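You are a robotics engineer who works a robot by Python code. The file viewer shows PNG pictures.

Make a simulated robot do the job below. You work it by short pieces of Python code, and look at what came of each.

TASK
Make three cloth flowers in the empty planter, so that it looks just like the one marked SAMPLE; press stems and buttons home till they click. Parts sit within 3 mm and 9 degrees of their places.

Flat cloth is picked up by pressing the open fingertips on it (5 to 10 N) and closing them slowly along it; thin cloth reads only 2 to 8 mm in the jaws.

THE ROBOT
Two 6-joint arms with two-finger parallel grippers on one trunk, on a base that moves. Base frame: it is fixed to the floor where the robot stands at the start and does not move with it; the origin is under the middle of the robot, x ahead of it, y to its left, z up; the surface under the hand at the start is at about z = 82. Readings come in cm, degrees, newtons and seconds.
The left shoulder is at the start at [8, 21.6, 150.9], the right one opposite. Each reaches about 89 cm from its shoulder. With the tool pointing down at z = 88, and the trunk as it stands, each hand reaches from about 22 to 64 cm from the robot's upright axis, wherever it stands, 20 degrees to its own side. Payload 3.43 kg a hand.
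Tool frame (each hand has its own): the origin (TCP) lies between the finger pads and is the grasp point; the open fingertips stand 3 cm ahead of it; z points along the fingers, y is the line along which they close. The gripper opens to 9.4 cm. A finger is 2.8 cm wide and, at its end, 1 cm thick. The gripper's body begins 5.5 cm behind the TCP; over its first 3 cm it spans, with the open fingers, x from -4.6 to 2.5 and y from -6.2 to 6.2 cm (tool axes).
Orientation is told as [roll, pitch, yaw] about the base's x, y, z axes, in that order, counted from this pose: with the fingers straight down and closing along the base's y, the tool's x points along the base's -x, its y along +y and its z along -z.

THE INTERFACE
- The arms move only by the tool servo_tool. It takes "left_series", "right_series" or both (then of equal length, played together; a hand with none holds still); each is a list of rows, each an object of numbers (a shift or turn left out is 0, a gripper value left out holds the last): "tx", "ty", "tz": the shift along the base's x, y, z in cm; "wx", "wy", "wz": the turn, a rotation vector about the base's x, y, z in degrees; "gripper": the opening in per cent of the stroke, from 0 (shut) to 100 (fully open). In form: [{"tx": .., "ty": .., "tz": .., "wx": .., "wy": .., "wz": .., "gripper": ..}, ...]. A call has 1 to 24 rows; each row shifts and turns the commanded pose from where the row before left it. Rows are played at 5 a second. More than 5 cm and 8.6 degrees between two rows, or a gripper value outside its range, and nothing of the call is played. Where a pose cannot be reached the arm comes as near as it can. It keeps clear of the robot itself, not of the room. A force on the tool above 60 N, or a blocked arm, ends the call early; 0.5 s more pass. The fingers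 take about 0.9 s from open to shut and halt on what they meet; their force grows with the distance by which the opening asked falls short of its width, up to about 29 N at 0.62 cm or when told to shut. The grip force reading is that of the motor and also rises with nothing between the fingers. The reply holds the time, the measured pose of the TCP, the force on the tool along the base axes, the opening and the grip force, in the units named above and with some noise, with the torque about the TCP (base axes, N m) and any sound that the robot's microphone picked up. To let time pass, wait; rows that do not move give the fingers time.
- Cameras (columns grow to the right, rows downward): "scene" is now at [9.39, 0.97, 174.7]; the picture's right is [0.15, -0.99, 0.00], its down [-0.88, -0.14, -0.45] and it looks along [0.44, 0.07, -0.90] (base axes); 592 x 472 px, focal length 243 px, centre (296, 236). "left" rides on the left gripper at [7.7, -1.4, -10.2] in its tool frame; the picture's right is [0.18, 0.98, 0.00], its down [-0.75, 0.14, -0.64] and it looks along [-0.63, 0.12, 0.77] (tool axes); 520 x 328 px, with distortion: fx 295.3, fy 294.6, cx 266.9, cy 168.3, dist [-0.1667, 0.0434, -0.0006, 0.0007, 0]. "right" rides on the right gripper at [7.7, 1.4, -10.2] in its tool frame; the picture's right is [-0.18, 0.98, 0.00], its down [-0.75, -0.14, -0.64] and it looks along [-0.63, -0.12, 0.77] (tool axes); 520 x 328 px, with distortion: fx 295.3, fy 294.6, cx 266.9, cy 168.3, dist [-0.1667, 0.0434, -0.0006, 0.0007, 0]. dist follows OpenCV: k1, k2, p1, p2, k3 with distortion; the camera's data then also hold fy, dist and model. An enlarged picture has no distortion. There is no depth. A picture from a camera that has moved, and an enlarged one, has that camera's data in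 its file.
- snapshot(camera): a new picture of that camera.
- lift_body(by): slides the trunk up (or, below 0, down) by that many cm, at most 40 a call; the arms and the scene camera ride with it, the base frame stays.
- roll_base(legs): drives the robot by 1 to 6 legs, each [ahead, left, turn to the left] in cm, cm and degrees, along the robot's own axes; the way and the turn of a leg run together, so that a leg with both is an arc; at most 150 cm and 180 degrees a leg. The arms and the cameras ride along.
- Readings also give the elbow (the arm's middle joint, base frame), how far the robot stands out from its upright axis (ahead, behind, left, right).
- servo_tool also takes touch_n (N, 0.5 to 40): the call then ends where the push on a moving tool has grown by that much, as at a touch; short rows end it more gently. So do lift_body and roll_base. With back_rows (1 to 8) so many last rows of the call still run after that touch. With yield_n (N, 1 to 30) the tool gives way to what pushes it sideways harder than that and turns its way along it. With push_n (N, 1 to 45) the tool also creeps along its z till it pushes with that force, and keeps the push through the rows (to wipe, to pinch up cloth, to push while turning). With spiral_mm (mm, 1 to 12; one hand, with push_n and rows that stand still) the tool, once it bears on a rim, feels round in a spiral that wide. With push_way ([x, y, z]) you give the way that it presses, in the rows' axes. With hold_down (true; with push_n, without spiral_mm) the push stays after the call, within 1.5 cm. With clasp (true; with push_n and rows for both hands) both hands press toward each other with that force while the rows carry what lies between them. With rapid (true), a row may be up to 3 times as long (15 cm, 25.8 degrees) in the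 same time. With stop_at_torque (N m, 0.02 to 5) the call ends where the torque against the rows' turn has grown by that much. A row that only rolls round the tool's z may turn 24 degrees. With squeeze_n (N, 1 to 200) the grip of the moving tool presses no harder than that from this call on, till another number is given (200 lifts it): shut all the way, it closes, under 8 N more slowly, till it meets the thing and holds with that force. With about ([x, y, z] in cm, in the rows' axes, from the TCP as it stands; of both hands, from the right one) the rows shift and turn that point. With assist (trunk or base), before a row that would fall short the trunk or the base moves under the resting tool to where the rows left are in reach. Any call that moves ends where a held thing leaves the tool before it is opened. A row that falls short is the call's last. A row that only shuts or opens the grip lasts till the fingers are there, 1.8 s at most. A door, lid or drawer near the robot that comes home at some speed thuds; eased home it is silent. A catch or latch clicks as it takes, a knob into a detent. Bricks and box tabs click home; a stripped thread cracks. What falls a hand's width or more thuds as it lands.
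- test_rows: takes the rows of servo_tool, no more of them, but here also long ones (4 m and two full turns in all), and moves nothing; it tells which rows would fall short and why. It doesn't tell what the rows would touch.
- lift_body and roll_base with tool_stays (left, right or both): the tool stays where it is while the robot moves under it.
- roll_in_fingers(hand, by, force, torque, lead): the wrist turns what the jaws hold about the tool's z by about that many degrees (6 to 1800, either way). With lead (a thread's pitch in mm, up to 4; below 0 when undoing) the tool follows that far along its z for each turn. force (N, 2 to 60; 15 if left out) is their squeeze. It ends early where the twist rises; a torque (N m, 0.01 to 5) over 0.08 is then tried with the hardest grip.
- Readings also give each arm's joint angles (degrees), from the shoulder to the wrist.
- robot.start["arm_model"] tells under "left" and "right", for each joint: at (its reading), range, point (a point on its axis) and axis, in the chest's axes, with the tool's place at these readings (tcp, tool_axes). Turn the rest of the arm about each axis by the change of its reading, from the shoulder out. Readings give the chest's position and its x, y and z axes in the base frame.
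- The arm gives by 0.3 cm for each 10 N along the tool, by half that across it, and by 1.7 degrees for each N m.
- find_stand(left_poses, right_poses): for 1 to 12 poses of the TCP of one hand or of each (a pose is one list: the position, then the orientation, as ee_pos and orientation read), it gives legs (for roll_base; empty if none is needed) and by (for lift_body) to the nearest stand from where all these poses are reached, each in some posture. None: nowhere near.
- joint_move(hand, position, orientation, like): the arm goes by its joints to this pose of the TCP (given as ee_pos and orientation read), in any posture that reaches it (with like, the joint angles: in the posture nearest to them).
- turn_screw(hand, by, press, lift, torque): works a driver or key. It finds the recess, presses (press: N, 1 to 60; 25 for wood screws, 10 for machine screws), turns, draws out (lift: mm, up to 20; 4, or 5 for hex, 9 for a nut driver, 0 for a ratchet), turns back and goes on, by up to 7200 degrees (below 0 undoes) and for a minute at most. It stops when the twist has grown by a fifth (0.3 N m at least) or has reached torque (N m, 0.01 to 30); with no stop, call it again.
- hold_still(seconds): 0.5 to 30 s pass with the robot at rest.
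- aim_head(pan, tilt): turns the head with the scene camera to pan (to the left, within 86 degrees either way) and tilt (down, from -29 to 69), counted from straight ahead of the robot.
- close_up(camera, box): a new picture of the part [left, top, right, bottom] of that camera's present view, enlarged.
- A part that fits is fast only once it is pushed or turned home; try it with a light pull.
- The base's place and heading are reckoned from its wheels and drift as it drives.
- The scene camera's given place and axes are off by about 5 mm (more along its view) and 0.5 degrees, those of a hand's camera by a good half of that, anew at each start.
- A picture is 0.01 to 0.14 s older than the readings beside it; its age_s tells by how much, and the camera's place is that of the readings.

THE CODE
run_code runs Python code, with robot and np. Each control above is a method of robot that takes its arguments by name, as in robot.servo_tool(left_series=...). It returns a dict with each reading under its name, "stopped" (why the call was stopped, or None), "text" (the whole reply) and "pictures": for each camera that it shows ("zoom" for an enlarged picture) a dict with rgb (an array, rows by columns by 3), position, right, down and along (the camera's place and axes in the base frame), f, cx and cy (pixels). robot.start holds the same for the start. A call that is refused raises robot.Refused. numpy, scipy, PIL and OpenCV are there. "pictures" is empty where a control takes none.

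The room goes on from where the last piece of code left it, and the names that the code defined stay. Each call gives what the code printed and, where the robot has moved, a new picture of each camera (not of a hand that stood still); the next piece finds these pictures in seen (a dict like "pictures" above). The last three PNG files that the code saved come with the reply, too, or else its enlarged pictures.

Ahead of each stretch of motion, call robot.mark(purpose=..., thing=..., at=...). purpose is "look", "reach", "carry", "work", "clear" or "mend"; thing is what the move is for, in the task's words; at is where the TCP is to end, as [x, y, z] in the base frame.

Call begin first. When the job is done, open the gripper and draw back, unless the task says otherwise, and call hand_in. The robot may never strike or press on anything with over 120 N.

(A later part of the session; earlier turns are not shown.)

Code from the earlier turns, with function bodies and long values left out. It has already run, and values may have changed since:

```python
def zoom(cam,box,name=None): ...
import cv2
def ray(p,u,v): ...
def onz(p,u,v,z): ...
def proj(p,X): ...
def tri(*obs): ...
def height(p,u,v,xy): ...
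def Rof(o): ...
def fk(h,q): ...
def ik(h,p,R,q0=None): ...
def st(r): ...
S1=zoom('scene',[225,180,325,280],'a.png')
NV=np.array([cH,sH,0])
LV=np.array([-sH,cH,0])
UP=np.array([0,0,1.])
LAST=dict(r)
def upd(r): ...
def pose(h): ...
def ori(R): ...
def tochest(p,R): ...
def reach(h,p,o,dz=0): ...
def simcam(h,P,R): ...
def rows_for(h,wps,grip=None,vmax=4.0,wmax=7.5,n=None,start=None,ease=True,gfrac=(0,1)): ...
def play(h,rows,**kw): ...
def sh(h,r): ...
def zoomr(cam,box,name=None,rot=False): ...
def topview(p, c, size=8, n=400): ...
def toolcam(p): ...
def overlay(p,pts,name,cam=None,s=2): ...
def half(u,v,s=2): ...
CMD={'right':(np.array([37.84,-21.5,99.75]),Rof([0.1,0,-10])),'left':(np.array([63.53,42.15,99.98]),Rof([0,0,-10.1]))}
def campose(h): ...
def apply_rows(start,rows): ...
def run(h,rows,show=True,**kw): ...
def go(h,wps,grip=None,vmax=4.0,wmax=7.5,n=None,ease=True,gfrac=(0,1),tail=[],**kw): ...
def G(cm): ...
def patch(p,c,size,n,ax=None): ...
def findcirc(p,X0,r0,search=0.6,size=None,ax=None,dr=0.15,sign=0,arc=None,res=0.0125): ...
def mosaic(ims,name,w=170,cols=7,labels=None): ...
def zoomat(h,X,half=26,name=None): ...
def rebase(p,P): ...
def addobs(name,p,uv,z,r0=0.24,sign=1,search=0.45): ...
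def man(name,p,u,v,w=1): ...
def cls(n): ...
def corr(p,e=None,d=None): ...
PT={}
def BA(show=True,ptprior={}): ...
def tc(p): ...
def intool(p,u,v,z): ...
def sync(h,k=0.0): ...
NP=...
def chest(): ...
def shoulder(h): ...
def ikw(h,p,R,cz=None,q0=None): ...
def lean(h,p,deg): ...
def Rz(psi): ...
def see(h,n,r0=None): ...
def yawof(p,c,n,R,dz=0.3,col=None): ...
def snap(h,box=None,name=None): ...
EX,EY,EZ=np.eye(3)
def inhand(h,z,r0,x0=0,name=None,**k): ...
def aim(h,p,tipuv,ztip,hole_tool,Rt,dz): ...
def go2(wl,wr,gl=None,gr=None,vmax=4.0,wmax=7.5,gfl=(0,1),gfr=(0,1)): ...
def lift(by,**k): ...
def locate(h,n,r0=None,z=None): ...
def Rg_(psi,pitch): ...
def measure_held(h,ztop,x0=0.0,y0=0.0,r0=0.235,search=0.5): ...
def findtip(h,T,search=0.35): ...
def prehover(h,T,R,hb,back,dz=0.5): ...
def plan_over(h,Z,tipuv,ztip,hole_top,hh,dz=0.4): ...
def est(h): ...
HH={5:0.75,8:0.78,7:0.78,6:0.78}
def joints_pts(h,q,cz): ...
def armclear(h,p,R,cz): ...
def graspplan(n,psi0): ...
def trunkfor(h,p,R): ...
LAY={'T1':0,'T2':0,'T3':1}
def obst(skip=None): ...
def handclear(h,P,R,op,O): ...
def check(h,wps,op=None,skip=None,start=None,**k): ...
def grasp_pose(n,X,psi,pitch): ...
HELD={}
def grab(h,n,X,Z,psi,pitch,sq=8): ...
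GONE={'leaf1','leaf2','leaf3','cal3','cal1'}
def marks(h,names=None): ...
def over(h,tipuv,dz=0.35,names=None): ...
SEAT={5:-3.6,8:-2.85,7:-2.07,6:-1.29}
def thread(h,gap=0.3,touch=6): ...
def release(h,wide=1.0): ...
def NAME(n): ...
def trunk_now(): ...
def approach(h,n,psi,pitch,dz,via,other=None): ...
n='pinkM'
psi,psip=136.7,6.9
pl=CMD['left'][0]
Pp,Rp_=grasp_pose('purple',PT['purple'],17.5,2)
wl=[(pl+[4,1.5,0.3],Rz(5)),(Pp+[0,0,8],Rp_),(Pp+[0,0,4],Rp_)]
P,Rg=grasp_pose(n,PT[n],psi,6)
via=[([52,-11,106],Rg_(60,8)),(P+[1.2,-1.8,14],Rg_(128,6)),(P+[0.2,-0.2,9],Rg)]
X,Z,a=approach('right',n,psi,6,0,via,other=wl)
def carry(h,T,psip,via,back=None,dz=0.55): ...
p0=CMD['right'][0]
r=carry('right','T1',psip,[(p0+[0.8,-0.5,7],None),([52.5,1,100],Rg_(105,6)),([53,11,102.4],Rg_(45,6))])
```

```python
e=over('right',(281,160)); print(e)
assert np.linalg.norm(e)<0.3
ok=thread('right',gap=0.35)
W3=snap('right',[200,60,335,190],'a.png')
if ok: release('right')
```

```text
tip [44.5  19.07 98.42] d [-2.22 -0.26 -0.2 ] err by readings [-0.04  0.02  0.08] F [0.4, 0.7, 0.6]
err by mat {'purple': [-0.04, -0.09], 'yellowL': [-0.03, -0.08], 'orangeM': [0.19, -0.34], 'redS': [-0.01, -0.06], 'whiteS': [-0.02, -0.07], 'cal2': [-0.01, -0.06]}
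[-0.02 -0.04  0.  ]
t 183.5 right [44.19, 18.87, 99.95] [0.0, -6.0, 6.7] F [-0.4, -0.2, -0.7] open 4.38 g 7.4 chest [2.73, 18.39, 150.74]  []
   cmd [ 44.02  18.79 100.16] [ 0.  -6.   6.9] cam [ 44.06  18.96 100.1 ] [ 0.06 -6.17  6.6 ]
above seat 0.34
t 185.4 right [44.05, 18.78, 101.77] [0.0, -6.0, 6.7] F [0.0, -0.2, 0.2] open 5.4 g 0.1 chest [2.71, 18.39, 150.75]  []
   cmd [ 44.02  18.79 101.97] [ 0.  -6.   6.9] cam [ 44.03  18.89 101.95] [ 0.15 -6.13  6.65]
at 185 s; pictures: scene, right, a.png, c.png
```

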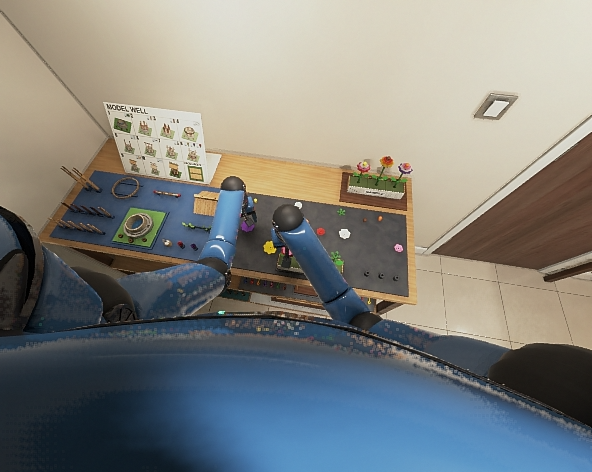

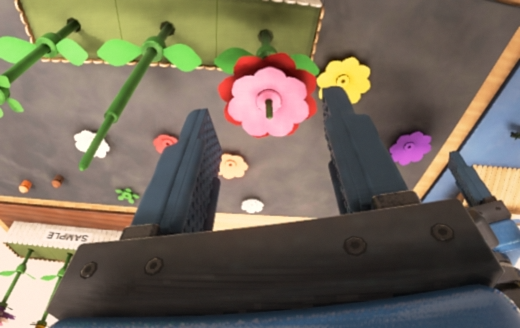

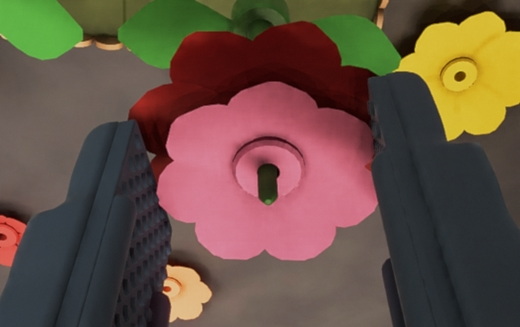

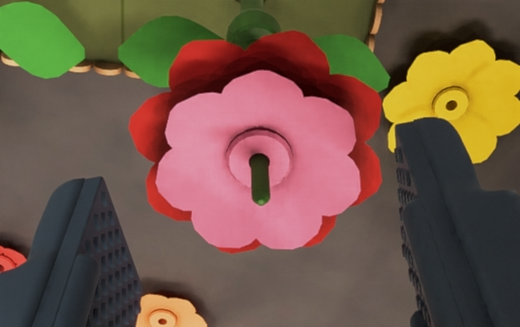

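```python
def grab(h,n,X,Z,psi,pitch,sq=8,other=None):
    P,Rg=grasp_pose(n,X,psi,pitch); tgt=P+(CMD[h][0]-Z['P']); sync(h); w=[(tgt+[0,0,1.3],Rg),(tgt,Rg)]
    robot.mark(purpose='reach',thing=NAME(n),at=P.tolist())
    if other is None: r=go(h,w,vmax=1.3,tail=[G(0),{}],squeeze_n=sq)
    else:
        r=go2(w,other) if h=='left' else go2(other,w)
        r=run(h,[G(0),{}],squeeze_n=sq)
    Pe=est(h); R=campose(h)[1]; top=R.T@(X-Pe)
    HELD[h]=dict(n=n,top=top,k=NP[n][0],psi=psi,pitch=pitch)
    f=measure_held(h,top[2],top[0],top[1],search=0.4); HELD[h]['top']=f['X']; print('held',top,f['X'],round(f['r'],3))
    return r
n='purple'; psi,psip=17.5,2.9
X,Z,f=locate('left',n); print(X,PT[n],f['r'])
sync('right',0.5); p0=CMD['right'][0]
wr=[(p0+[5,0.3,1.0],None),([53,8,106],Rg_(0,9)),([50,-21,110],Rg_(-15,15))]; print(check('right',wr)); assert check('right',wr)[0]>0.9
r=grab('left',n,X,Z,psi,2,other=wr)
assert 5.1<r['left_opening']<5.8
sync('left',0.5); p0=CMD['left'][0]
r=carry('left','T3',psip,[(p0+[-0.5,-1,6],None),([55,18,101.5],Rg_(9,2)),([51.5,6.5,104.4],Rg_(3,2))])
```

```text
[61.25 36.44 83.79] [61.17 36.5  83.79] 0.23126202930905784
(np.float64(1.5), 'finger', array([ 44.5,  18.9, 102. ]))
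t 189.0 left [61.18, 36.5, 86.36] [-0.1, -2.1, 17.8] F [0.9, 0.7, -0.3] open 6.41 g 0.0 chest [2.7, 18.37, 150.75]  []
   cmd [61.34 36.38 86.21] [ 0.  -2.  17.5] cam [61.31 36.29 86.32] [-0.11 -1.96 17.76]
t 189.0 right [49.97, -20.93, 109.9] [0.0, -15.3, -15.0] F [-0.5, -0.2, 0.3] open 5.4 g 0.1 chest [2.7, 18.37, 150.75]  []
   cmd [ 50. -21. 110.] [  0. -15. -15.] cam [ 50.   -20.91 109.91] [ -0.02 -15.39 -14.98]
t 190.3 left [61.2, 36.49, 86.34] [-0.1, -2.4, 17.6] F [-0.1, 0.3, 0.4] open 5.42 g 5.8 chest [2.73, 18.38, 150.75]  []
   cmd [61.34 36.38 86.21] [ 0.  -2.  17.5] cam [61.31 36.4  86.22] [-0.22 -2.34 17.79]
held [0.13 0.03 2.46] [ 0.14 -0.04  2.46] 0.233
clear (np.float64(3.1), 'finger', array([ 44.1,   3.5, 104.4])) j6 -109.1 -110.2
t 194.0 left [43.82, 3.65, 104.45] [0.1, -1.9, 3.1] F [-0.3, -0.1, -0.4] open 5.42 g 5.6 chest [2.68, 18.4, 150.75]  []
   cmd [ 44.12   3.48 104.42] [ 0.  -2.   2.9] cam [ 43.97   3.43 104.32] [ 0.08 -1.89  3.1 ]
held now [ 0.14 -0.04  2.46] 0.233
tip expected at [257.78 156.5 ]
at 194 s; pictures: scene, right, left, a.png, b.png
```

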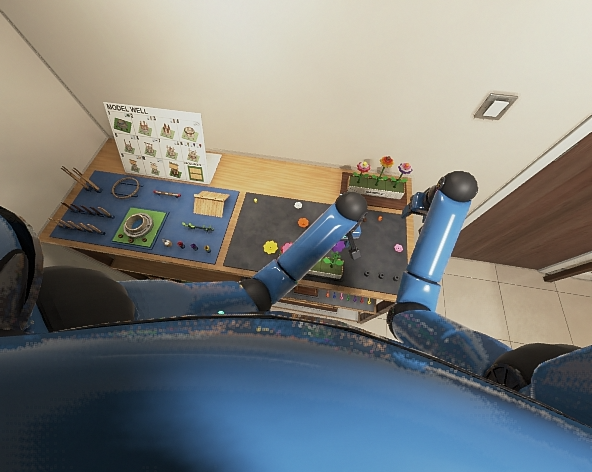

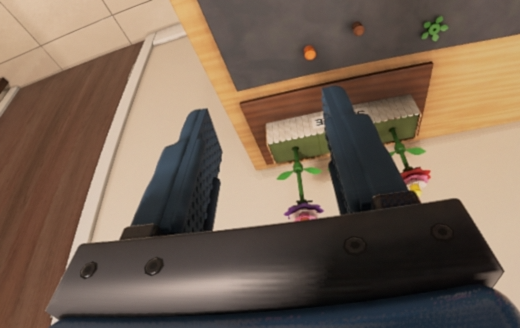

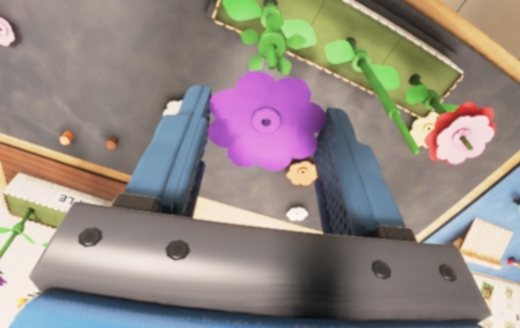

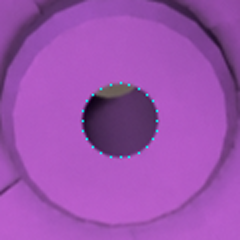

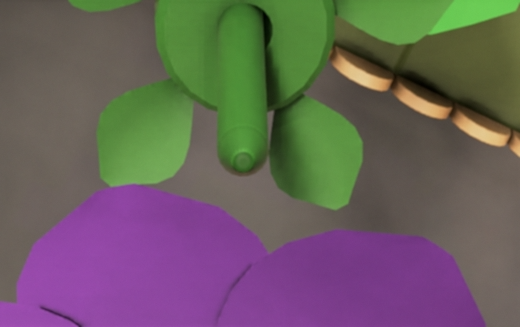

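```python
PL=(PT['h1']-PT['h3']); PL/=np.linalg.norm(PL); PN=np.cross(PL,UP)
def anchors():
    A={n:(PT[n]+[0,0,0.1],2.2) for n in NP if n not in GONE}
    for n in('obut','bbut','ybut'):
        if n in PT and n not in GONE: A[n]=(PT[n]-[0,0,0.5],2.4)
    for n in('hold1','hold2','hold3'): A[n]=(PT[n],2.4)
    for a in(-12,-4,4,12):
        for b in(-3.1,3.1): A['rim%d%+d'%(a,np.sign(b))]=(PT['h2']+a*PL+b*PN+[0,0,0.15],2.2)
    for T in('T1','T2','T3'):
        if LAY[T]>=2: A[T]=(PT[T]+[0,0,SEAT[[5,8,7,6,6][LAY[T]-1]]+0.9],2.6)
    return A
def grabmarks(h,names=None):
    b=corr(snap(h)); out={}
    for n,(X,s) in anchors().items():
        if names is not None and n not in names: continue
        if (X-b['position'])@b['along']<5: continue
        u,v=proj(b,X)
        if not(22<u<498 and 10<v<215): continue
        pix=s*295/((X-b['position'])@b['along']); Z=zoomat(h,X,half=int(max(25,pix*0.9))); out[n]=(Z,X,s)
    return out
def vo(m0,m1):
    res={}; r_=0.015
    for n in m1:
        if n not in m0: continue
        Z0,X,s=m0[n]; Z1=m1[n][0]; k=int(s/r_); K=k+60
        a=patch(corr(Z0),X,k*r_,k)[0].astype(np.float32); b=patch(corr(Z1),X,K*r_,K)[0].astype(np.float32)
        hp=lambda i:cv2.GaussianBlur(i,(0,0),2)-cv2.GaussianBlur(i,(0,0),12)
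        a=hp(a)[12:-12,12:-12]; b=hp(b)[12:-12,12:-12]; C=cv2.matchTemplate(b,a,cv2.TM_CCOEFF_NORMED); i,j=np.unravel_index(C.argmax(),C.shape)
        if C[i,j]>0.9 and 0<i<60 and 0<j<60 and a.std()>3: res[n]=(-LV*(j-30)*r_-NV*(i-30)*r_,round(float(C[i,j]),2))
    return res
def over(h,tipuv,dz=0.35):
    H=HELD[h]; Z=H['Z']; T=H['T']
    want,tip,d=plan_over(h,Z,tipuv,PT[T][2],H['top'],HH[H['k']],dz=dz); m0=grabmarks(h)
    r=go(h,[(CMD[h][0]+d,None)],vmax=1.5,show=False)
    m1=grabmarks(h,list(m0)); V=vo(m0,m1)
    e1=want-est(h); print('tip',tip,'d',d,'err by readings',e1,'F',r[h+'_force']); e=e1.copy()
    if V:
        print('err by marks',{n:((e1+v)[:2].round(2).tolist(),c) for n,(v,c) in V.items()})
        e=e1+(0.85 if len(V)>2 else 0.6)*np.median([v for v,c in V.values()],0)
    e[2]=0; H.update(want=want,tip=tip,e=e,dz=dz); return e
PT['ybut']=onz(corr(S1),206,95,84.55); print(PT['ybut'])
e=over('left',(243,159)); print(e)
```

```text
[73.83 33.8  84.55]
tip [ 41.61   3.21 100.62] d [-2.3  -0.27 -0.18] err by readings [-0.21  0.04  0.06] F [-1.0, 0.2, 0.2]
err by marks {'orangeM': ([-0.26, -0.0], 0.99), 'obut': ([-0.24, -0.02], 0.96), 'bbut': ([-0.23, -0.01], 0.97), 'rim-12+1': ([-0.23, 0.04], 0.95), 'rim12-1': ([-0.2, 0.02], 0.98)}
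[-0.23  0.01  0.  ]
at 195 s; pictures: scene, left, 762_zoom.png, 764_zoom.png, 766_zoom.png
```

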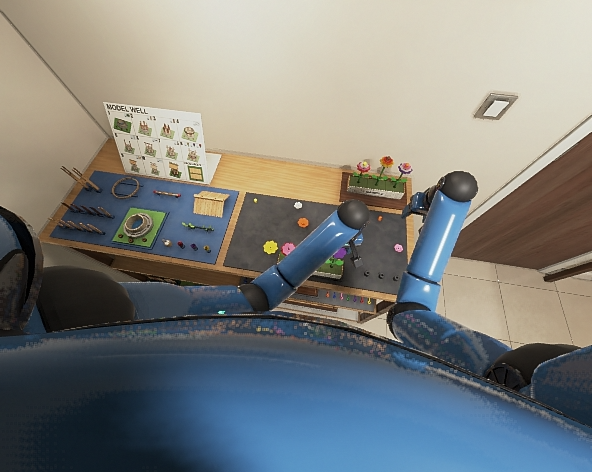

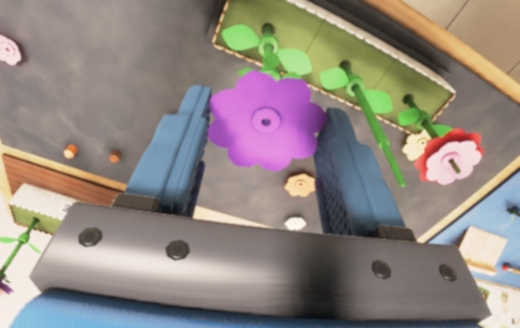

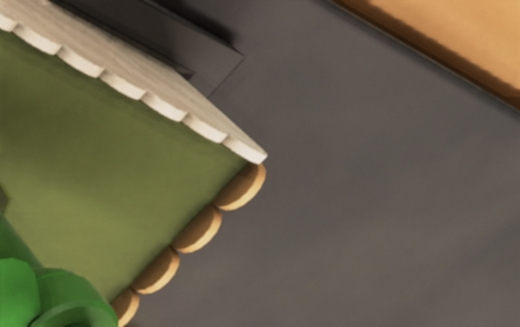

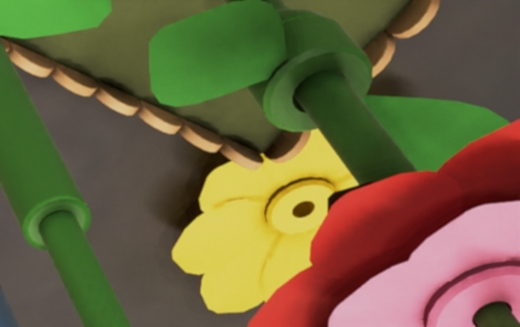

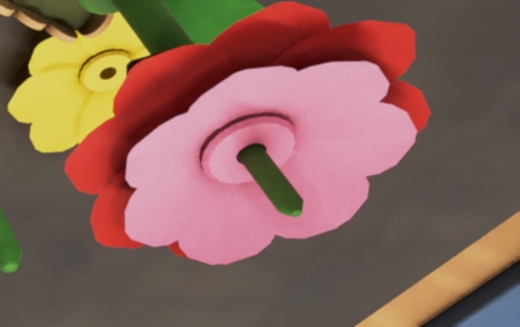

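```python
ok=thread('left',gap=0.3)
W3=snap('left',[200,60,335,190],'a.png')
if ok: release('left')
```

```text
t 197.4 left [41.45, 3.21, 101.32] [0.2, -1.8, 3.0] F [0.3, 0.5, -0.1] open 5.42 g 6.0 chest [2.73, 18.37, 150.74]  []
   cmd [ 41.59   3.22 101.41] [ 0.  -2.   2.9] cam [ 41.75   3.22 101.27] [ 0.12 -1.72  3.03]
above seat 0.31
t 199.5 left [41.5, 3.24, 104.13] [0.0, -1.9, 3.0] F [-0.3, 0.1, 0.0] open 6.44 g 0.1 chest [2.71, 18.36, 150.75]  []
   cmd [ 41.59   3.22 104.17] [ 0.  -2.   2.9] cam [ 41.51   3.06 104.21] [-0.14 -1.7   3.05]
at 199 s; pictures: scene, left, a.png, c.png
```

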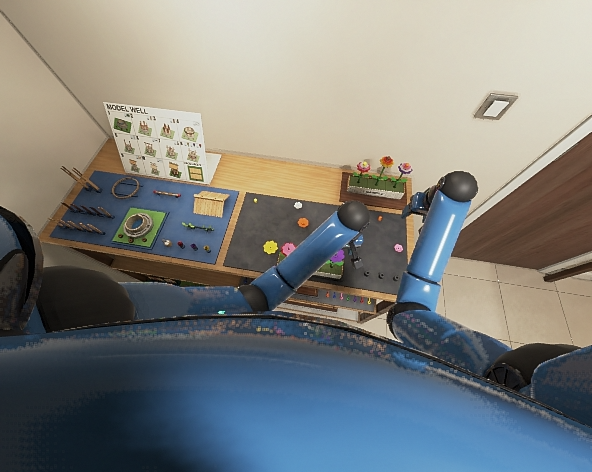

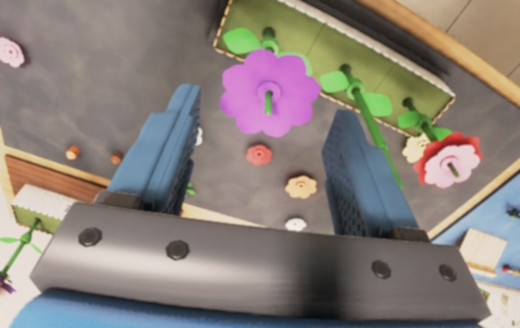

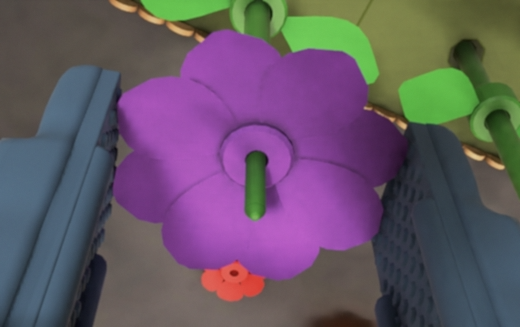

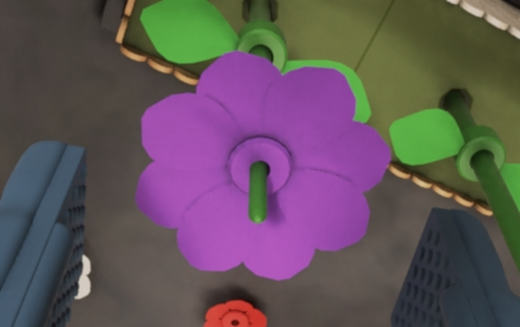

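```python
n='whiteS'; psi,psip=graspplan(n,-15); print(psi,psip)
p0=CMD['left'][0]
X,Z,a=approach('left',n,psi,0,16,[(p0+[4.5,0,0.5],Rg_(1,2))])
```

```text
-16.125909173112575 -41.099999999999994
clear (np.float64(2.3), 'finger', array([ 42. ,   3.2, 104.2]))
t 202.2 left [71.07, 15.2, 106.31] [-0.3, -0.4, -16.2] F [0.4, 0.3, -0.5] open 4.34 g 0.1 chest [2.7, 18.37, 150.75]  []
   cmd [ 71.08  15.03 106.14] [  0.     0.   -16.13] cam [ 71.15  15.11 106.28] [ -0.07  -0.41 -16.13]
lift -16.0 [-68.0, 16.0] [71.04, 15.13, 90.39] [49.99, -20.92, 93.91] None
whiteS [71.07 14.89 83.79] model [71.08 15.03 83.79] yaw 24.0 24.0 r 0.231
at 205 s; pictures: scene, right, left, b.png
```

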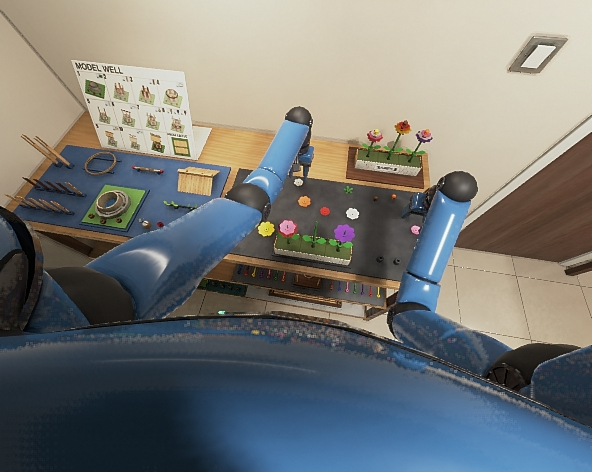

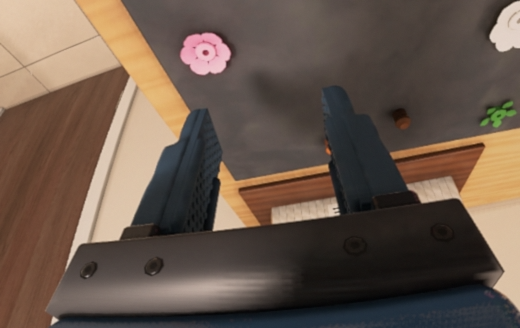

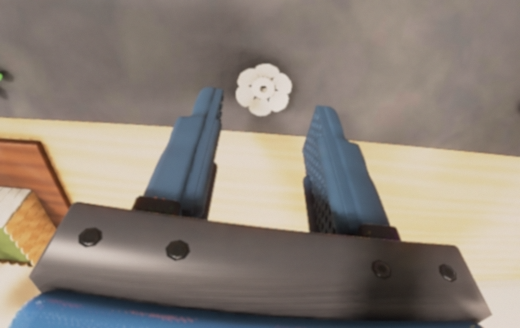

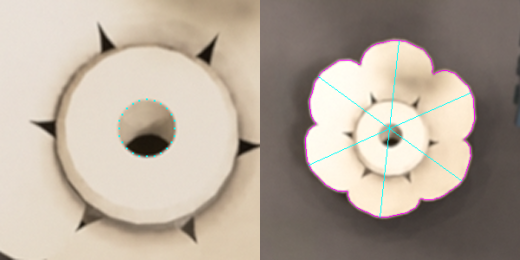

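```python
r=grab('left',n,X,Z,psi,0)
assert 2.9<r['left_opening']<3.6
robot.mark(purpose='carry',thing='petals',at=[45.9,17.9,102.1])
r=lift(trunk_now()); sync('left',0.5)
r=carry('left','T1',psip,[])
```

```text
t 207.6 left [71.11, 14.98, 86.1] [0.2, 0.4, -16.1] F [0.1, 1.3, 0.2] open 3.17 g 6.6 chest [2.68, 18.37, 134.98]  []
   cmd [71.07 14.83 85.99] [  0.     0.   -16.13] cam [71.08 14.81 86.13] [  0.14   0.45 -16.12]
held [0.   0.01 2.29] [ 0.06 -0.05  2.29] 0.234
lift 16.0 [-84.0, 0.0] [71.02, 14.95, 102.19] [50.13, -20.87, 109.88] None
clear (np.float64(1.6), 'finger', array([ 46. ,  17.9, 102. ])) j6 -110.2 -110.7
t 212.6 left [45.68, 18.11, 102.36] [0.0, -0.3, -41.1] F [0.4, 0.8, 0.5] open 3.17 g 6.9 chest [2.64, 18.46, 150.81]  []
   cmd [ 45.96  17.89 102.04] [  0.    0.  -41.1] cam [ 45.86  18.1  102.42] [ -0.    -0.26 -40.93]
held now [ 0.05 -0.05  2.29] 0.234
tip expected at [261.16 160.83]
at 213 s; pictures: scene, right, left, a.png, b.png
```

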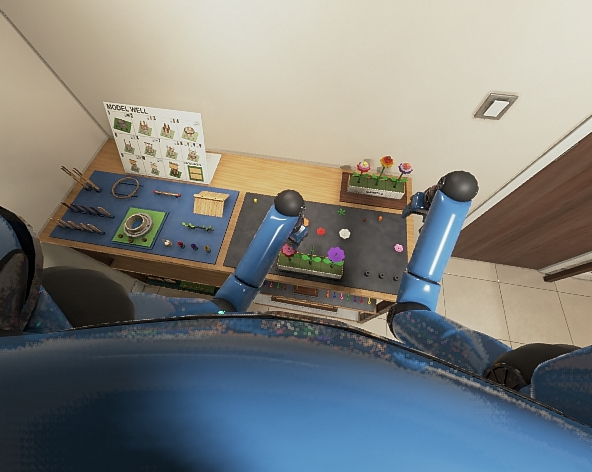

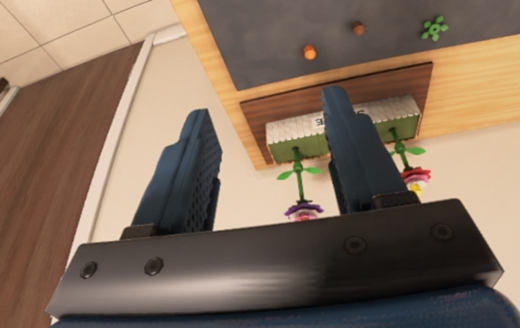

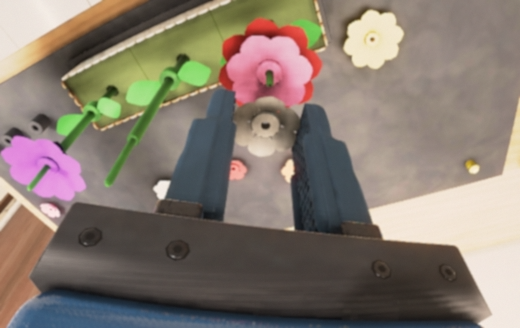

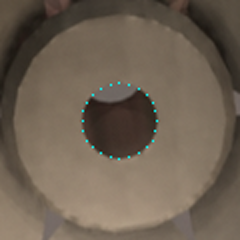

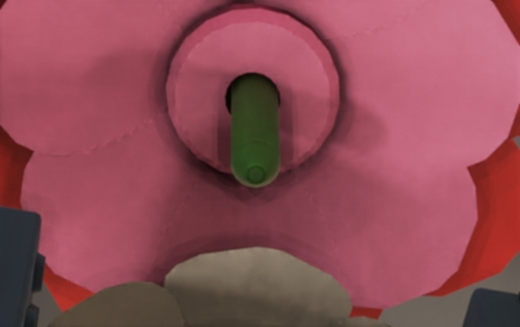

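```python
Zt=HELD['left']['Z']; t_=onz(corr(Zt),256,175,PT['T1'][2]); print('pink hub top below tip',t_[2]-height(corr(Zt),252,98,t_)[2])
e=over('left',(256,175)); print(e)
assert np.linalg.norm(e)<0.35
ok=thread('left',gap=0.3)
W3=snap('left',[215,70,320,175],'a.png')
if ok: release('left')
```

```text
pink hub top below tip 1.5183174370972523
tip [44.68 18.92 98.42] d [-1.09  0.89 -0.44] err by readings [-0.06  0.06  0.12] F [0.6, -0.3, 0.3]
err by marks {'yellowL': ([-0.09, 0.07], 0.99), 'redS': ([-0.12, 0.01], 0.98), 'ybut': ([0.01, 0.05], 0.98), 'hold1': ([-0.19, 0.01], 0.99), 'rim-12-1': ([-0.18, 0.02], 0.99), 'rim12+1': ([-0.09, 0.07], 0.95), 'T3': ([-0.16, 0.05], 0.96)}
[-0.11  0.05  0.  ]
t 214.8 left [44.67, 18.92, 100.5] [0.0, -0.2, -41.1] F [-1.0, 0.4, -0.1] open 3.17 g 7.3 chest [2.63, 18.44, 150.81]  []
   cmd [ 44.76  18.83 100.38] [  0.    0.  -41.1] cam [ 44.63  19.05 100.42] [ -0.07  -0.08 -40.98]
above seat 0.24
t 216.7 left [44.76, 18.91, 102.1] [0.0, -0.3, -41.1] F [-0.3, 1.1, -0.6] open 4.15 g 0.1 chest [2.65, 18.43, 150.81]  []
   cmd [ 44.76  18.83 101.97] [  0.    0.  -41.1] cam [ 44.86  18.8  101.99] [ -0.05  -0.18 -41.08]
at 217 s; pictures: scene, left, a.png, c.png
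```

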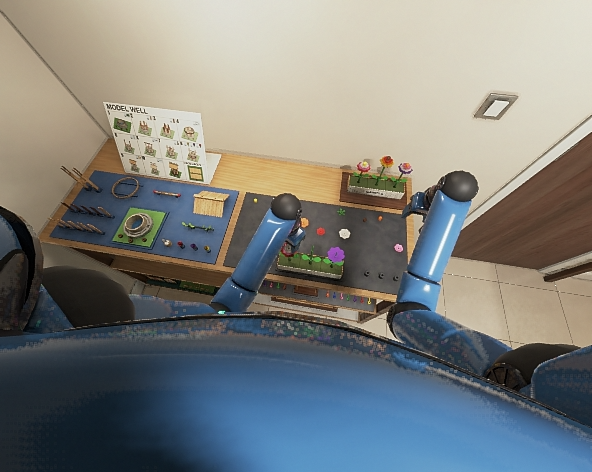

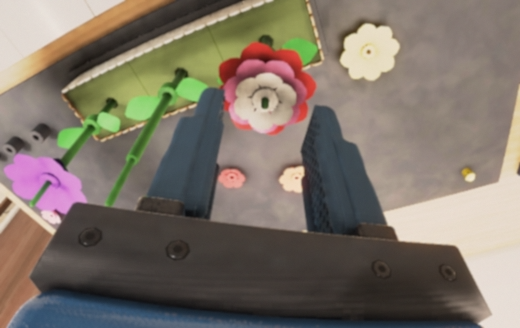

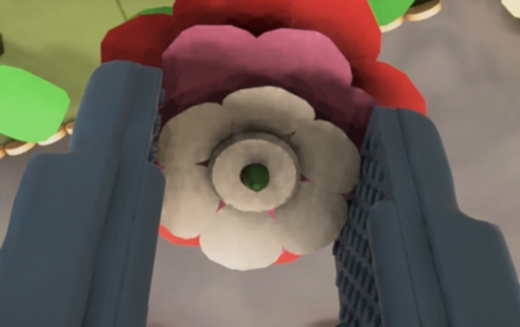

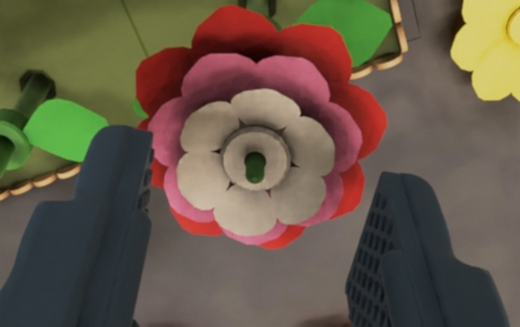

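```python
SEAT.update({5:-3.6,8:-2.9,7:-2.2,6:-1.5,0:-0.75}); HH.update({5:0.72,8:0.72,7:0.72,6:0.72,0:1.7})
ZB=83.79-0.72+1.7   # button top
def approach_b(h,n,psi,pitch,dz,via,other=None):
    Rg=Rg_(psi,pitch); P=np.r_[PT[n][:2],ZB]-1.8*Rg[:,2]; sync(h,0.5)
    w=list(via)+[(P+[0,0,4+dz-trunk_now()],Rg)]; c=check(h,w); print('clear',c,ikw(h,P,Rg,cz=150.83-dz)); assert c[0]>0.6
    robot.mark(purpose='reach',thing='button',at=P.tolist())
    if other is None: r=go(h,w,grip=2.8,gfrac=(.4,1),wmax=8)
    elif h=='left': r=go2(w,other,gl=2.8,gfl=(.4,1),wmax=8)
    else: r=go2(other,w,gr=2.8,gfr=(.4,1),wmax=8)
    if abs(dz-trunk_now())>0.5: r=lift(-(dz-trunk_now()))
    Z=zoomat(h,np.r_[PT[n][:2],ZB],half=25,name='a.png')
    f=findcirc(corr(Z),np.r_[PT[n][:2],ZB-0.4],0.69,search=0.5,dr=0.06,arc=(160,380)); g=findcirc(corr(Z),f['X']+[0,0,0.4],0.38,search=0.12,dr=0.12)
    print(f['X'],round(f['r'],3),g['X'],round(g['r'],3)); mosaic([f['vis'],g['vis']],'b.png',w=260)
    return f,g,Z
n='ybut'; p0=CMD['left'][0]
f,g,Z=approach_b('left',n,-10,0,12,[(p0+[3.5,0,0.4],Rz(-37))])
```

```text
clear (np.float64(0.9), 'finger', array([ 45.2,  18.8, 102.1])) (array([  5.8 ,  48.1 ,   0.  ,  29.64,   0.  , -77.77,  -5.7 ]), np.float64(1.034346609879024e-14))
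t 219.8 left [73.94, 33.67, 102.57] [-0.1, 0.1, -10.1] F [0.8, -0.5, 0.5] open 2.93 g 0.0 chest [2.67, 18.46, 150.81]  []
   cmd [ 73.83  33.8  102.57] [  0.   0. -10.] cam [ 73.99  33.67 102.77] [ -0.05   0.19 -10.1 ]
lift -12.0 [-72.0, 12.0] [73.85, 33.69, 90.83] [50.03, -20.91, 97.86] None
[73.9  33.91 84.37] 0.714 [73.9  33.91 84.77] 0.396
at 222 s; pictures: scene, right, left, a.png, b.png
```

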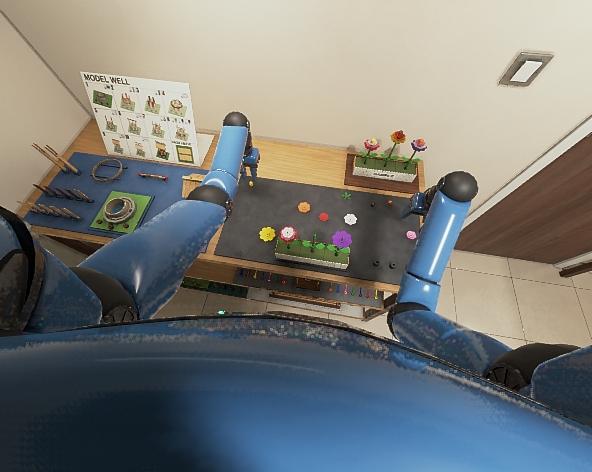

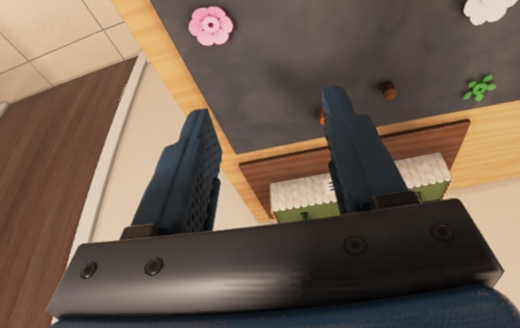

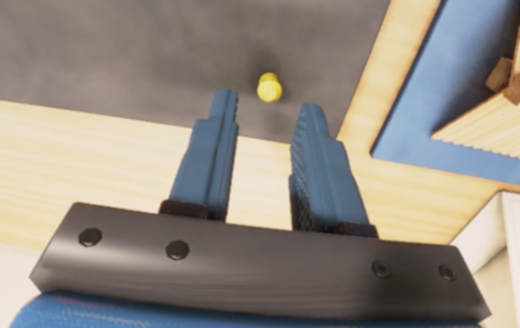

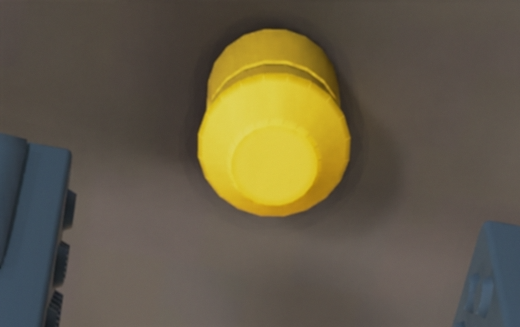

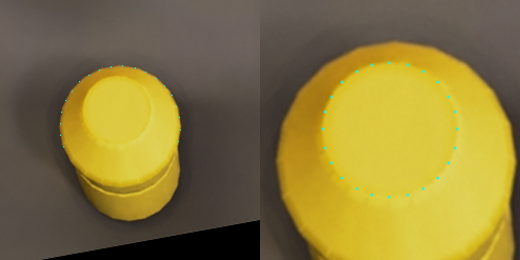

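```python
fb=findcirc(corr(Z),np.r_[g['X'][:2],83.07],0.63,search=0.2,dr=0.05,arc=(15,165)); print('base',fb['X'],fb['r'])
def held_b(h,top):
    b=snap(h); u,v=proj(tc(b),top); Z=snap(h,[int(u-40),int(v-32),int(u+40),int(v+18)],'c.png')
    g=findcirc(tc(Z),top,0.395,ax=(EY,-EX),search=0.25,dr=0.05); return g
def grab_b(h,n,X,Z,psi,pitch):
    Rg=Rg_(psi,pitch); P=X-1.8*Rg[:,2]; tgt=P+(CMD[h][0]-Z['P']); sync(h)
    r=go(h,[(tgt+[0,0,1.5],Rg),(tgt,Rg)],vmax=1.3,grip=2.1,gfrac=(0.5,1),tail=[G(0),{}],squeeze_n=200)
    top=campose(h)[1].T@(X-est(h)); g=held_b(h,top); HELD[h]=dict(n=n,top=g['X'],k=0,psi=psi,pitch=pitch); print('held',top,g['X'],round(g['r'],3)); mosaic([g['vis']],'a.png',w=260)
    return r
r=grab_b('left',n,g['X'],Z,-10,0)
assert 0.9<r['left_opening']<1.5
robot.mark(purpose='carry',thing='button',at=[47,18.6,102.5])
r=lift(trunk_now()); sync('left',0.5)
r=carry('left','T1',-10,[],back=1.6)
g=held_b('left',HELD['left']['top']); print(g['X'],g['r']); mosaic([g['vis']],'a.png',w=260)
```

```text
base [73.92 33.9  83.07] 0.632185750173823
t 224.0 left [73.8, 33.98, 86.52] [0.0, -0.1, -10.1] F [-0.5, -0.4, 0.0] open 1.25 g 29.2 chest [2.77, 18.47, 138.92]  []
   cmd [73.86 33.99 86.42] [  0.   0. -10.] cam [74.07 33.9  86.51] [ -0.14  -0.   -10.1 ]
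held [ 0.   -0.04  1.71] [-0.09 -0.03  1.71] 0.395
lift 12.0 [-84.0, 0.0] [73.9, 33.99, 98.52] [50.05, -20.88, 109.84] None
clear (np.float64(1.1), 'finger', array([ 46.1,  18.8, 102.4])) j6 -111.0 -111.4
t 228.6 left [46.17, 19.02, 102.73] [0.0, -0.2, -10.1] F [0.1, -0.3, 0.1] open 1.25 g 29.7 chest [2.53, 18.54, 150.83]  []
   cmd [ 46.09  18.78 102.38] [  0.   0. -10.] cam [ 46.23  19.04 102.61] [ -0.07  -0.05 -10.11]
tip expected at [261.97 158.34]
[-0.09 -0.03  1.71] 0.3926453287767279
at 229 s; pictures: scene, right, left, b.png, c.png, a.png
```

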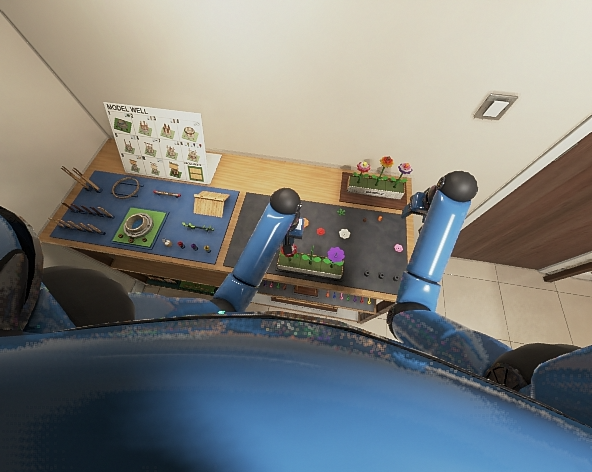

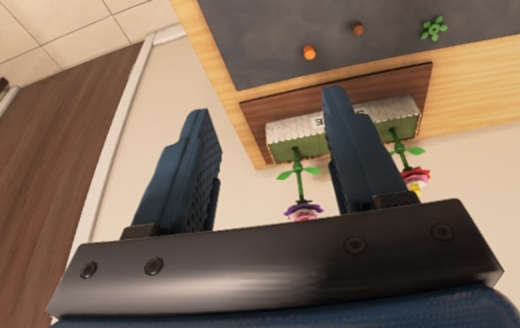

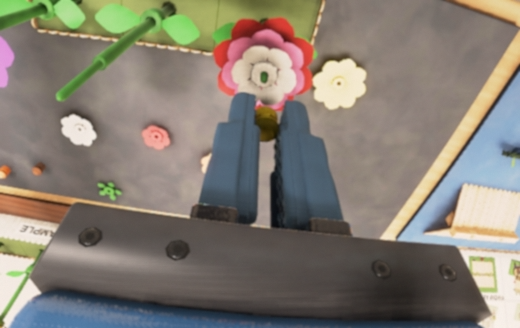

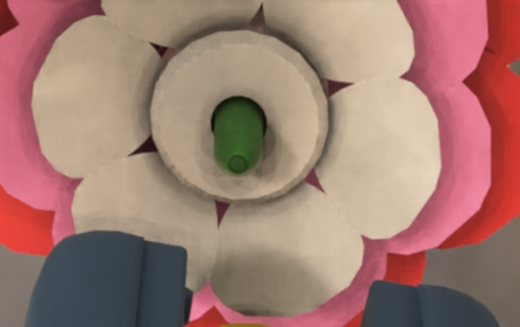

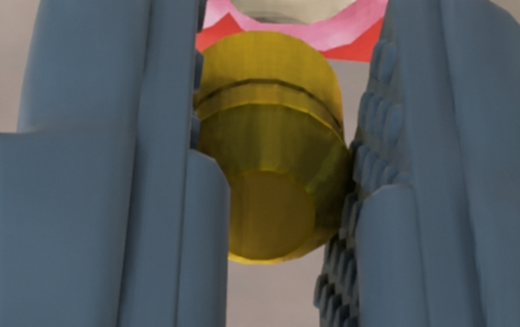

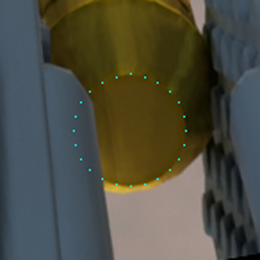

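```python
def base_b(h):
    H=HELD[h]; R=campose(h)[1]; b0=H['top']+R.T@np.array([0,0,-1.7]); b=snap(h); u,v=proj(tc(b),b0); Z=snap(h,[int(u-40),int(v-25),int(u+40),int(v+25)])
    f=findcirc(tc(Z),b0,0.632,ax=(EY,-EX),search=0.2,dr=0.01,arc=(215,325)); print('base expected',b0,'seen',f['X'],round(f['r'],3)); mosaic([f['vis']],'b.png',w=260)
    return b0,f
b0,fb=base_b('left')
e=over('left',(238,163),dz=0.3); print(e)
W5=snap('left',[225,70,310,150],'a.png')
```

```text
base expected [-0.09 -0.03  3.41] seen [-0.14 -0.04  3.41] 0.645
tip [44.64 18.82 98.42] d [-1.61 -0.08 -0.44] err by readings [0.02 0.04 0.08] F [1.1, 0.0, 0.3]
err by marks {'yellowL': ([-0.06, 0.14], 0.99), 'whiteM': ([-0.06, 0.14], 0.91), 'redS': ([-0.06, 0.14], 0.99), 'cal2': ([-0.05, 0.14], 0.99), 'bbut': ([-0.03, 0.14], 0.97)}
[-0.05  0.13  0.  ]
at 229 s; pictures: scene, left, b.png, a.png
```

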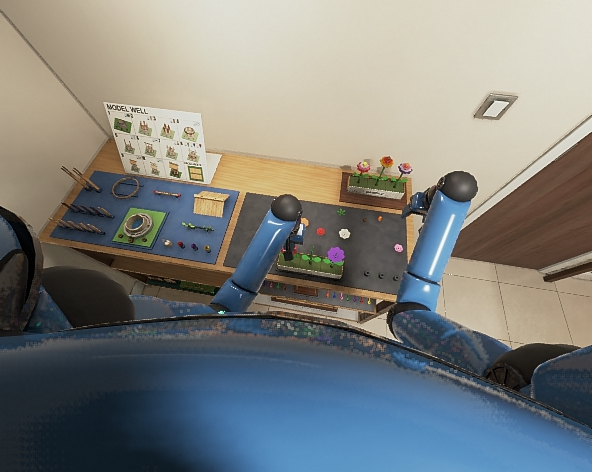

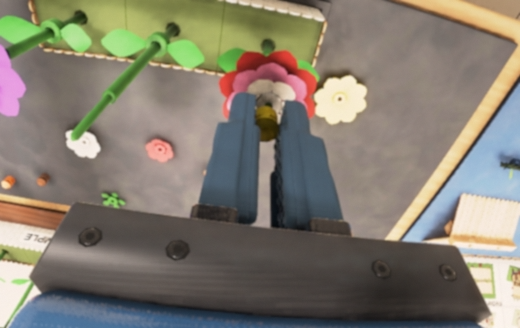

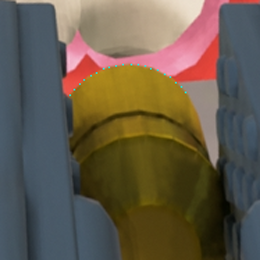

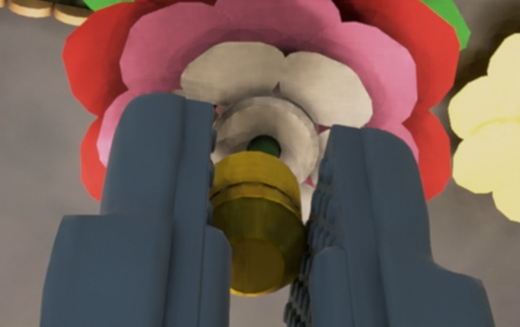

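```python
def press_b(h,e,force=15):
    H=HELD[h]; robot.mark(purpose='work',thing='button',at=(H['want']-[0,0,1.05]).tolist())
    r=run(h,[dict(tx=float(e[0]),ty=float(e[1]),tz=-0.05)]+[dict(tz=-0.17)]*11,touch_n=force)
    print('sunk below tip',round(H['want'][2]-H['dz']-est(h)[2],2),r.get('heard')); return r
r=press_b('left',np.array([-0.09,0.14,0]))
W6=snap('left',[225,70,310,150],'a.png')
```

```text
t 232.1 left [44.4, 19.05, 101.14] [0.4, -0.5, -10.0] F [1.4, 2.6, 0.7] open 1.25 g 28.6 chest [2.57, 18.58, 150.82] STOP:stopped in row 11 (left hand): the force on the tool changed by as much as was asked; the commanded pose now lies on the row's line, as far along as the tool got [('heard', 'snap')]
   cmd [ 44.55  18.96 101.19] [ 0.2  -0.38 -9.97] cam [ 44.55  18.96 101.19] [ 0.2  -0.38 -9.97]
    ['heard: snap', "stopped in row 11 (left hand): the force on the tool changed by as much as was asked; the commanded pose now lies on the row's line, as far along as the tool got"]
sunk below tip 0.66 snap
at 232 s; pictures: scene, left, a.png
```

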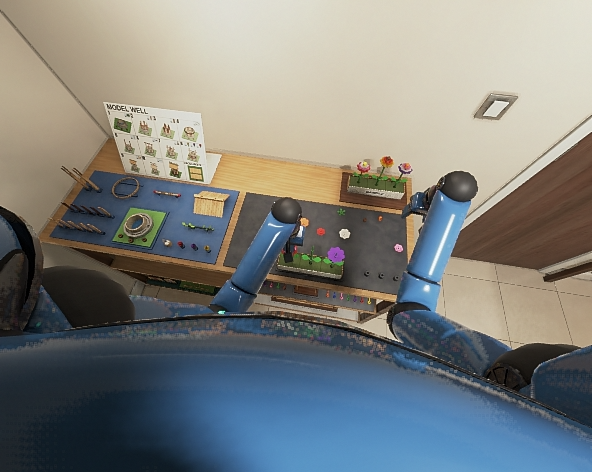

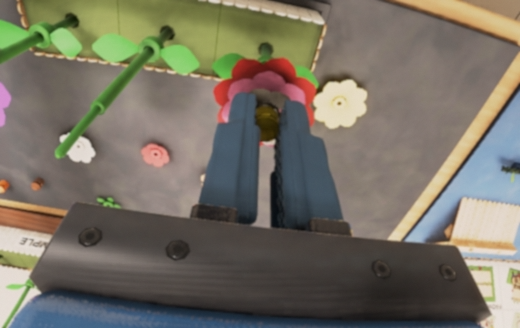

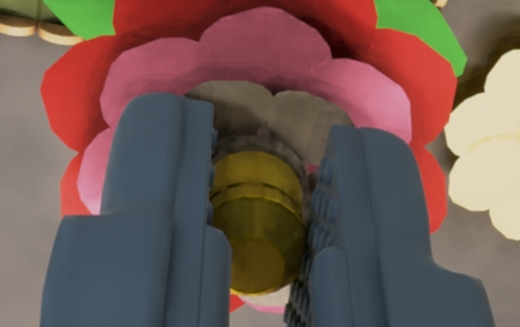

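```python
def pull(h):
    z0=est(h)[2]; r=run(h,[dict(tz=0.1)]*6,touch_n=float(np.clip(LAST[h+'_force'][2],0,20))+3); print('rose',round(est(h)[2]-z0,2)); return bool(r['stopped'])
def release_b(h):
    H=HELD[h]; T=H['T']; zt=PT[T][2]+4.7
    robot.mark(purpose='clear',thing='button',at=[CMD[h][0][0],CMD[h][0][1],zt])
    run(h,[G(2.6),{}],show=False); r=go(h,[(np.r_[CMD[h][0][:2],zt],None)],vmax=2.0); LAY[T]=5; GONE.add(H['n'])
    H['Zr']=snap(h,[190,30,345,160],'c.png'); return r
if pull('left'): release_b('left')
```

```text
t 233.4 left [44.32, 19.03, 101.21] [0.4, -0.5, -10.0] F [2.2, 2.7, -1.3] open 1.25 g 29.0 chest [2.61, 18.57, 150.82] STOP:stopped in row 4 (left hand): the force on the tool changed by as much as was asked; the commanded pose now lies on the row's line, as far along as the tool got []
   cmd [ 44.43  18.92 101.1 ] [ 0.37 -0.31 -9.97] cam [ 44.43  18.92 101.1 ] [ 0.37 -0.31 -9.97]
    ["stopped in row 4 (left hand): the force on the tool changed by as much as was asked; the commanded pose now lies on the row's line, as far along as the tool got"]
rose -0.03
t 235.3 left [44.34, 18.88, 103.39] [-0.1, -0.3, -10.0] F [-0.1, -0.4, -0.1] open 2.54 g 0.1 chest [2.71, 18.44, 150.77]  []
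   cmd [ 44.43  18.92 103.12] [ 0.37 -0.31 -9.97] cam [ 44.41  18.84 103.29] [-0.12 -0.22 -9.89]
at 235 s; pictures: scene, left, c.png
```

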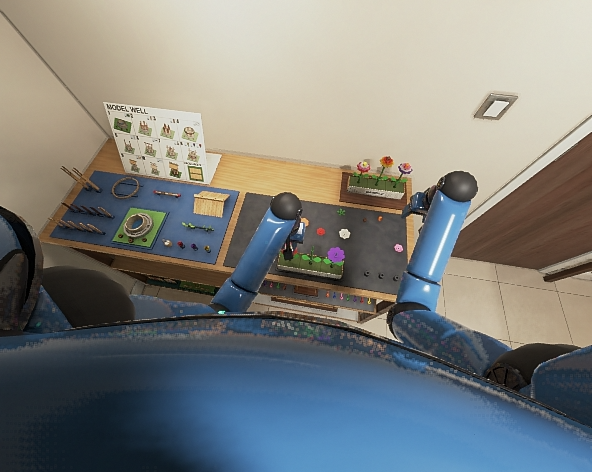

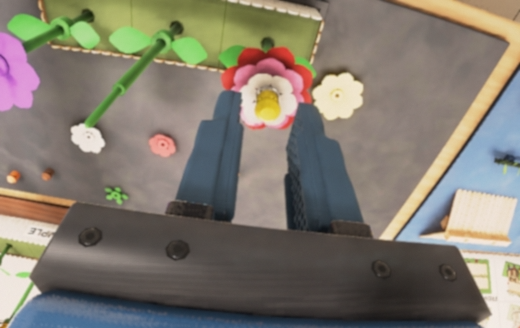

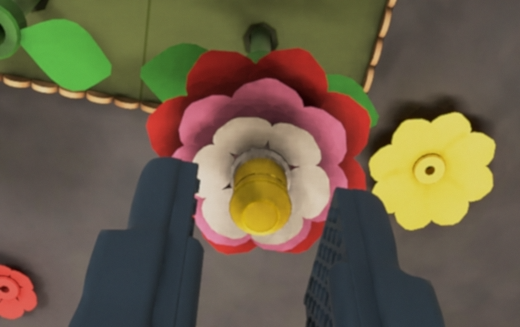

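```python
n='whiteM'; psi,psip=graspplan(n,-5); print(psi,psip)
sync('left',0.5); pl=CMD['left'][0]
wl=[(pl+[3,1.5,0.8],Rg_(-14,2)),([54,33,107],Rg_(-50,7))]; print(check('left',wl),ikw('left',*wl[-1]))
P,Rg=grasp_pose(n,PT[n],psi,3)
X,Z,a=approach('right',n,psi,3,0,[(P+[-0.5,-3,11],Rg_(2,5))],other=wl)
```

```text
4.638531172308859 6.900000000000013
(np.float64(0.8), 'finger', array([ 45.3,  19.2, 103.4])) (array([   5.05,    7.75,    0.  ,  110.73,    5.39, -113.45,  -42.58]), np.float64(5.731401720626743e-15))
clear (np.float64(2.6), 'camera', array([56.6, -4. , 90.3]))
t 237.6 left [53.94, 33.13, 106.91] [0.0, -6.9, -49.9] F [0.0, -0.5, 0.8] open 2.54 g 0.0 chest [2.69, 18.43, 150.78]  []
   cmd [ 54.  33. 107.] [  0.  -7. -50.] cam [ 54.1   33.12 106.89] [ -0.02  -6.8  -49.88]
t 237.6 right [56.52, -3.86, 90.3] [-0.1, -3.1, 4.5] F [0.0, -0.3, -0.6] open 5.5 g 0.1 chest [2.69, 18.43, 150.78]  []
   cmd [56.56 -3.95 90.29] [ 0.   -3.    4.64] cam [56.5  -4.   90.27] [-0.26 -2.96  4.42]
whiteM [56.48 -3.9  83.79] model [56.67 -3.83 83.79] yaw 14.8 14.7 r 0.232
at 238 s; pictures: scene, right, left, b.png
```

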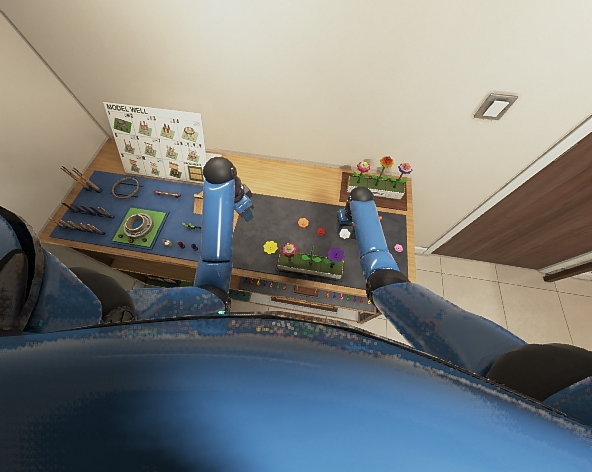

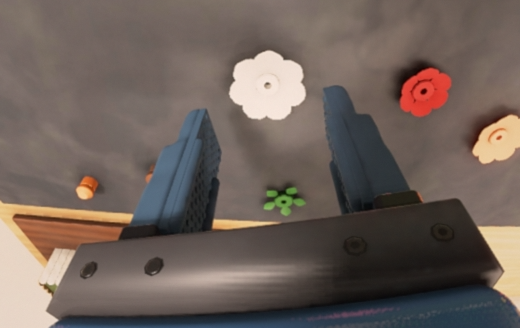

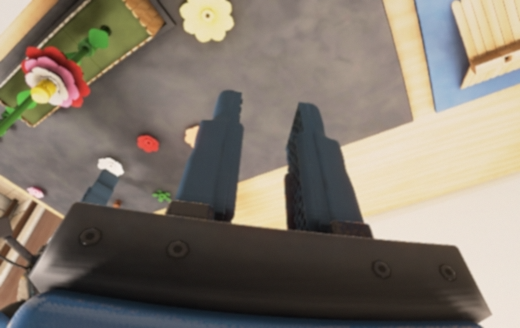

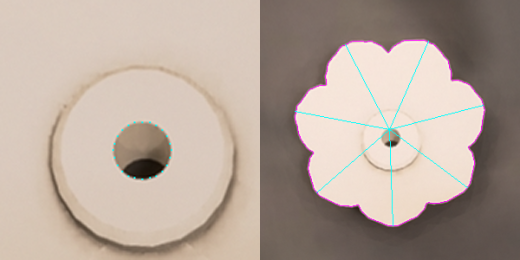

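```python
P,Rg=grasp_pose(n,X,psi,3); c=check('right',[(P,Rg)]); print(c); assert c[0]>1.2
r=grab('right',n,X,Z,psi,3)
assert 3.9<r['right_opening']<4.7
sync('right',0.5); p0=CMD['right'][0]
r=carry('right','T3',psip,[(p0+[-0.3,0,8],None),([52,0.5,103],None)])
```

```text
(np.float64(2.4), 'camera', array([56.4, -4. , 86.3]))
t 240.4 right [56.56, -3.93, 86.13] [0.1, -2.9, 4.8] F [-0.1, 0.2, -0.6] open 4.39 g 7.8 chest [2.72, 18.44, 150.77]  []
   cmd [56.42 -4.03 86.29] [ 0.   -3.    4.64] cam [56.6  -4.08 86.26] [ 0.04 -2.86  4.78]
held [0.15 0.12 2.43] [0.01 0.1  2.43] 0.232
clear (np.float64(2.3), 'finger', array([ 43.5,   3.5, 104.3])) j6 -111.6 -112.2
t 243.0 right [43.66, 3.68, 104.31] [0.0, -3.0, 6.7] F [0.2, 0.1, -0.3] open 4.39 g 8.0 chest [2.71, 18.43, 150.78]  []
   cmd [ 43.55   3.46 104.32] [ 0.  -3.   6.9] cam [ 43.74   3.75 104.42] [-0.05 -2.9   6.59]
held now [0.01 0.1  2.43] 0.233
tip expected at [268.23 171.  ]
at 243 s; pictures: scene, right, a.png, b.png
```

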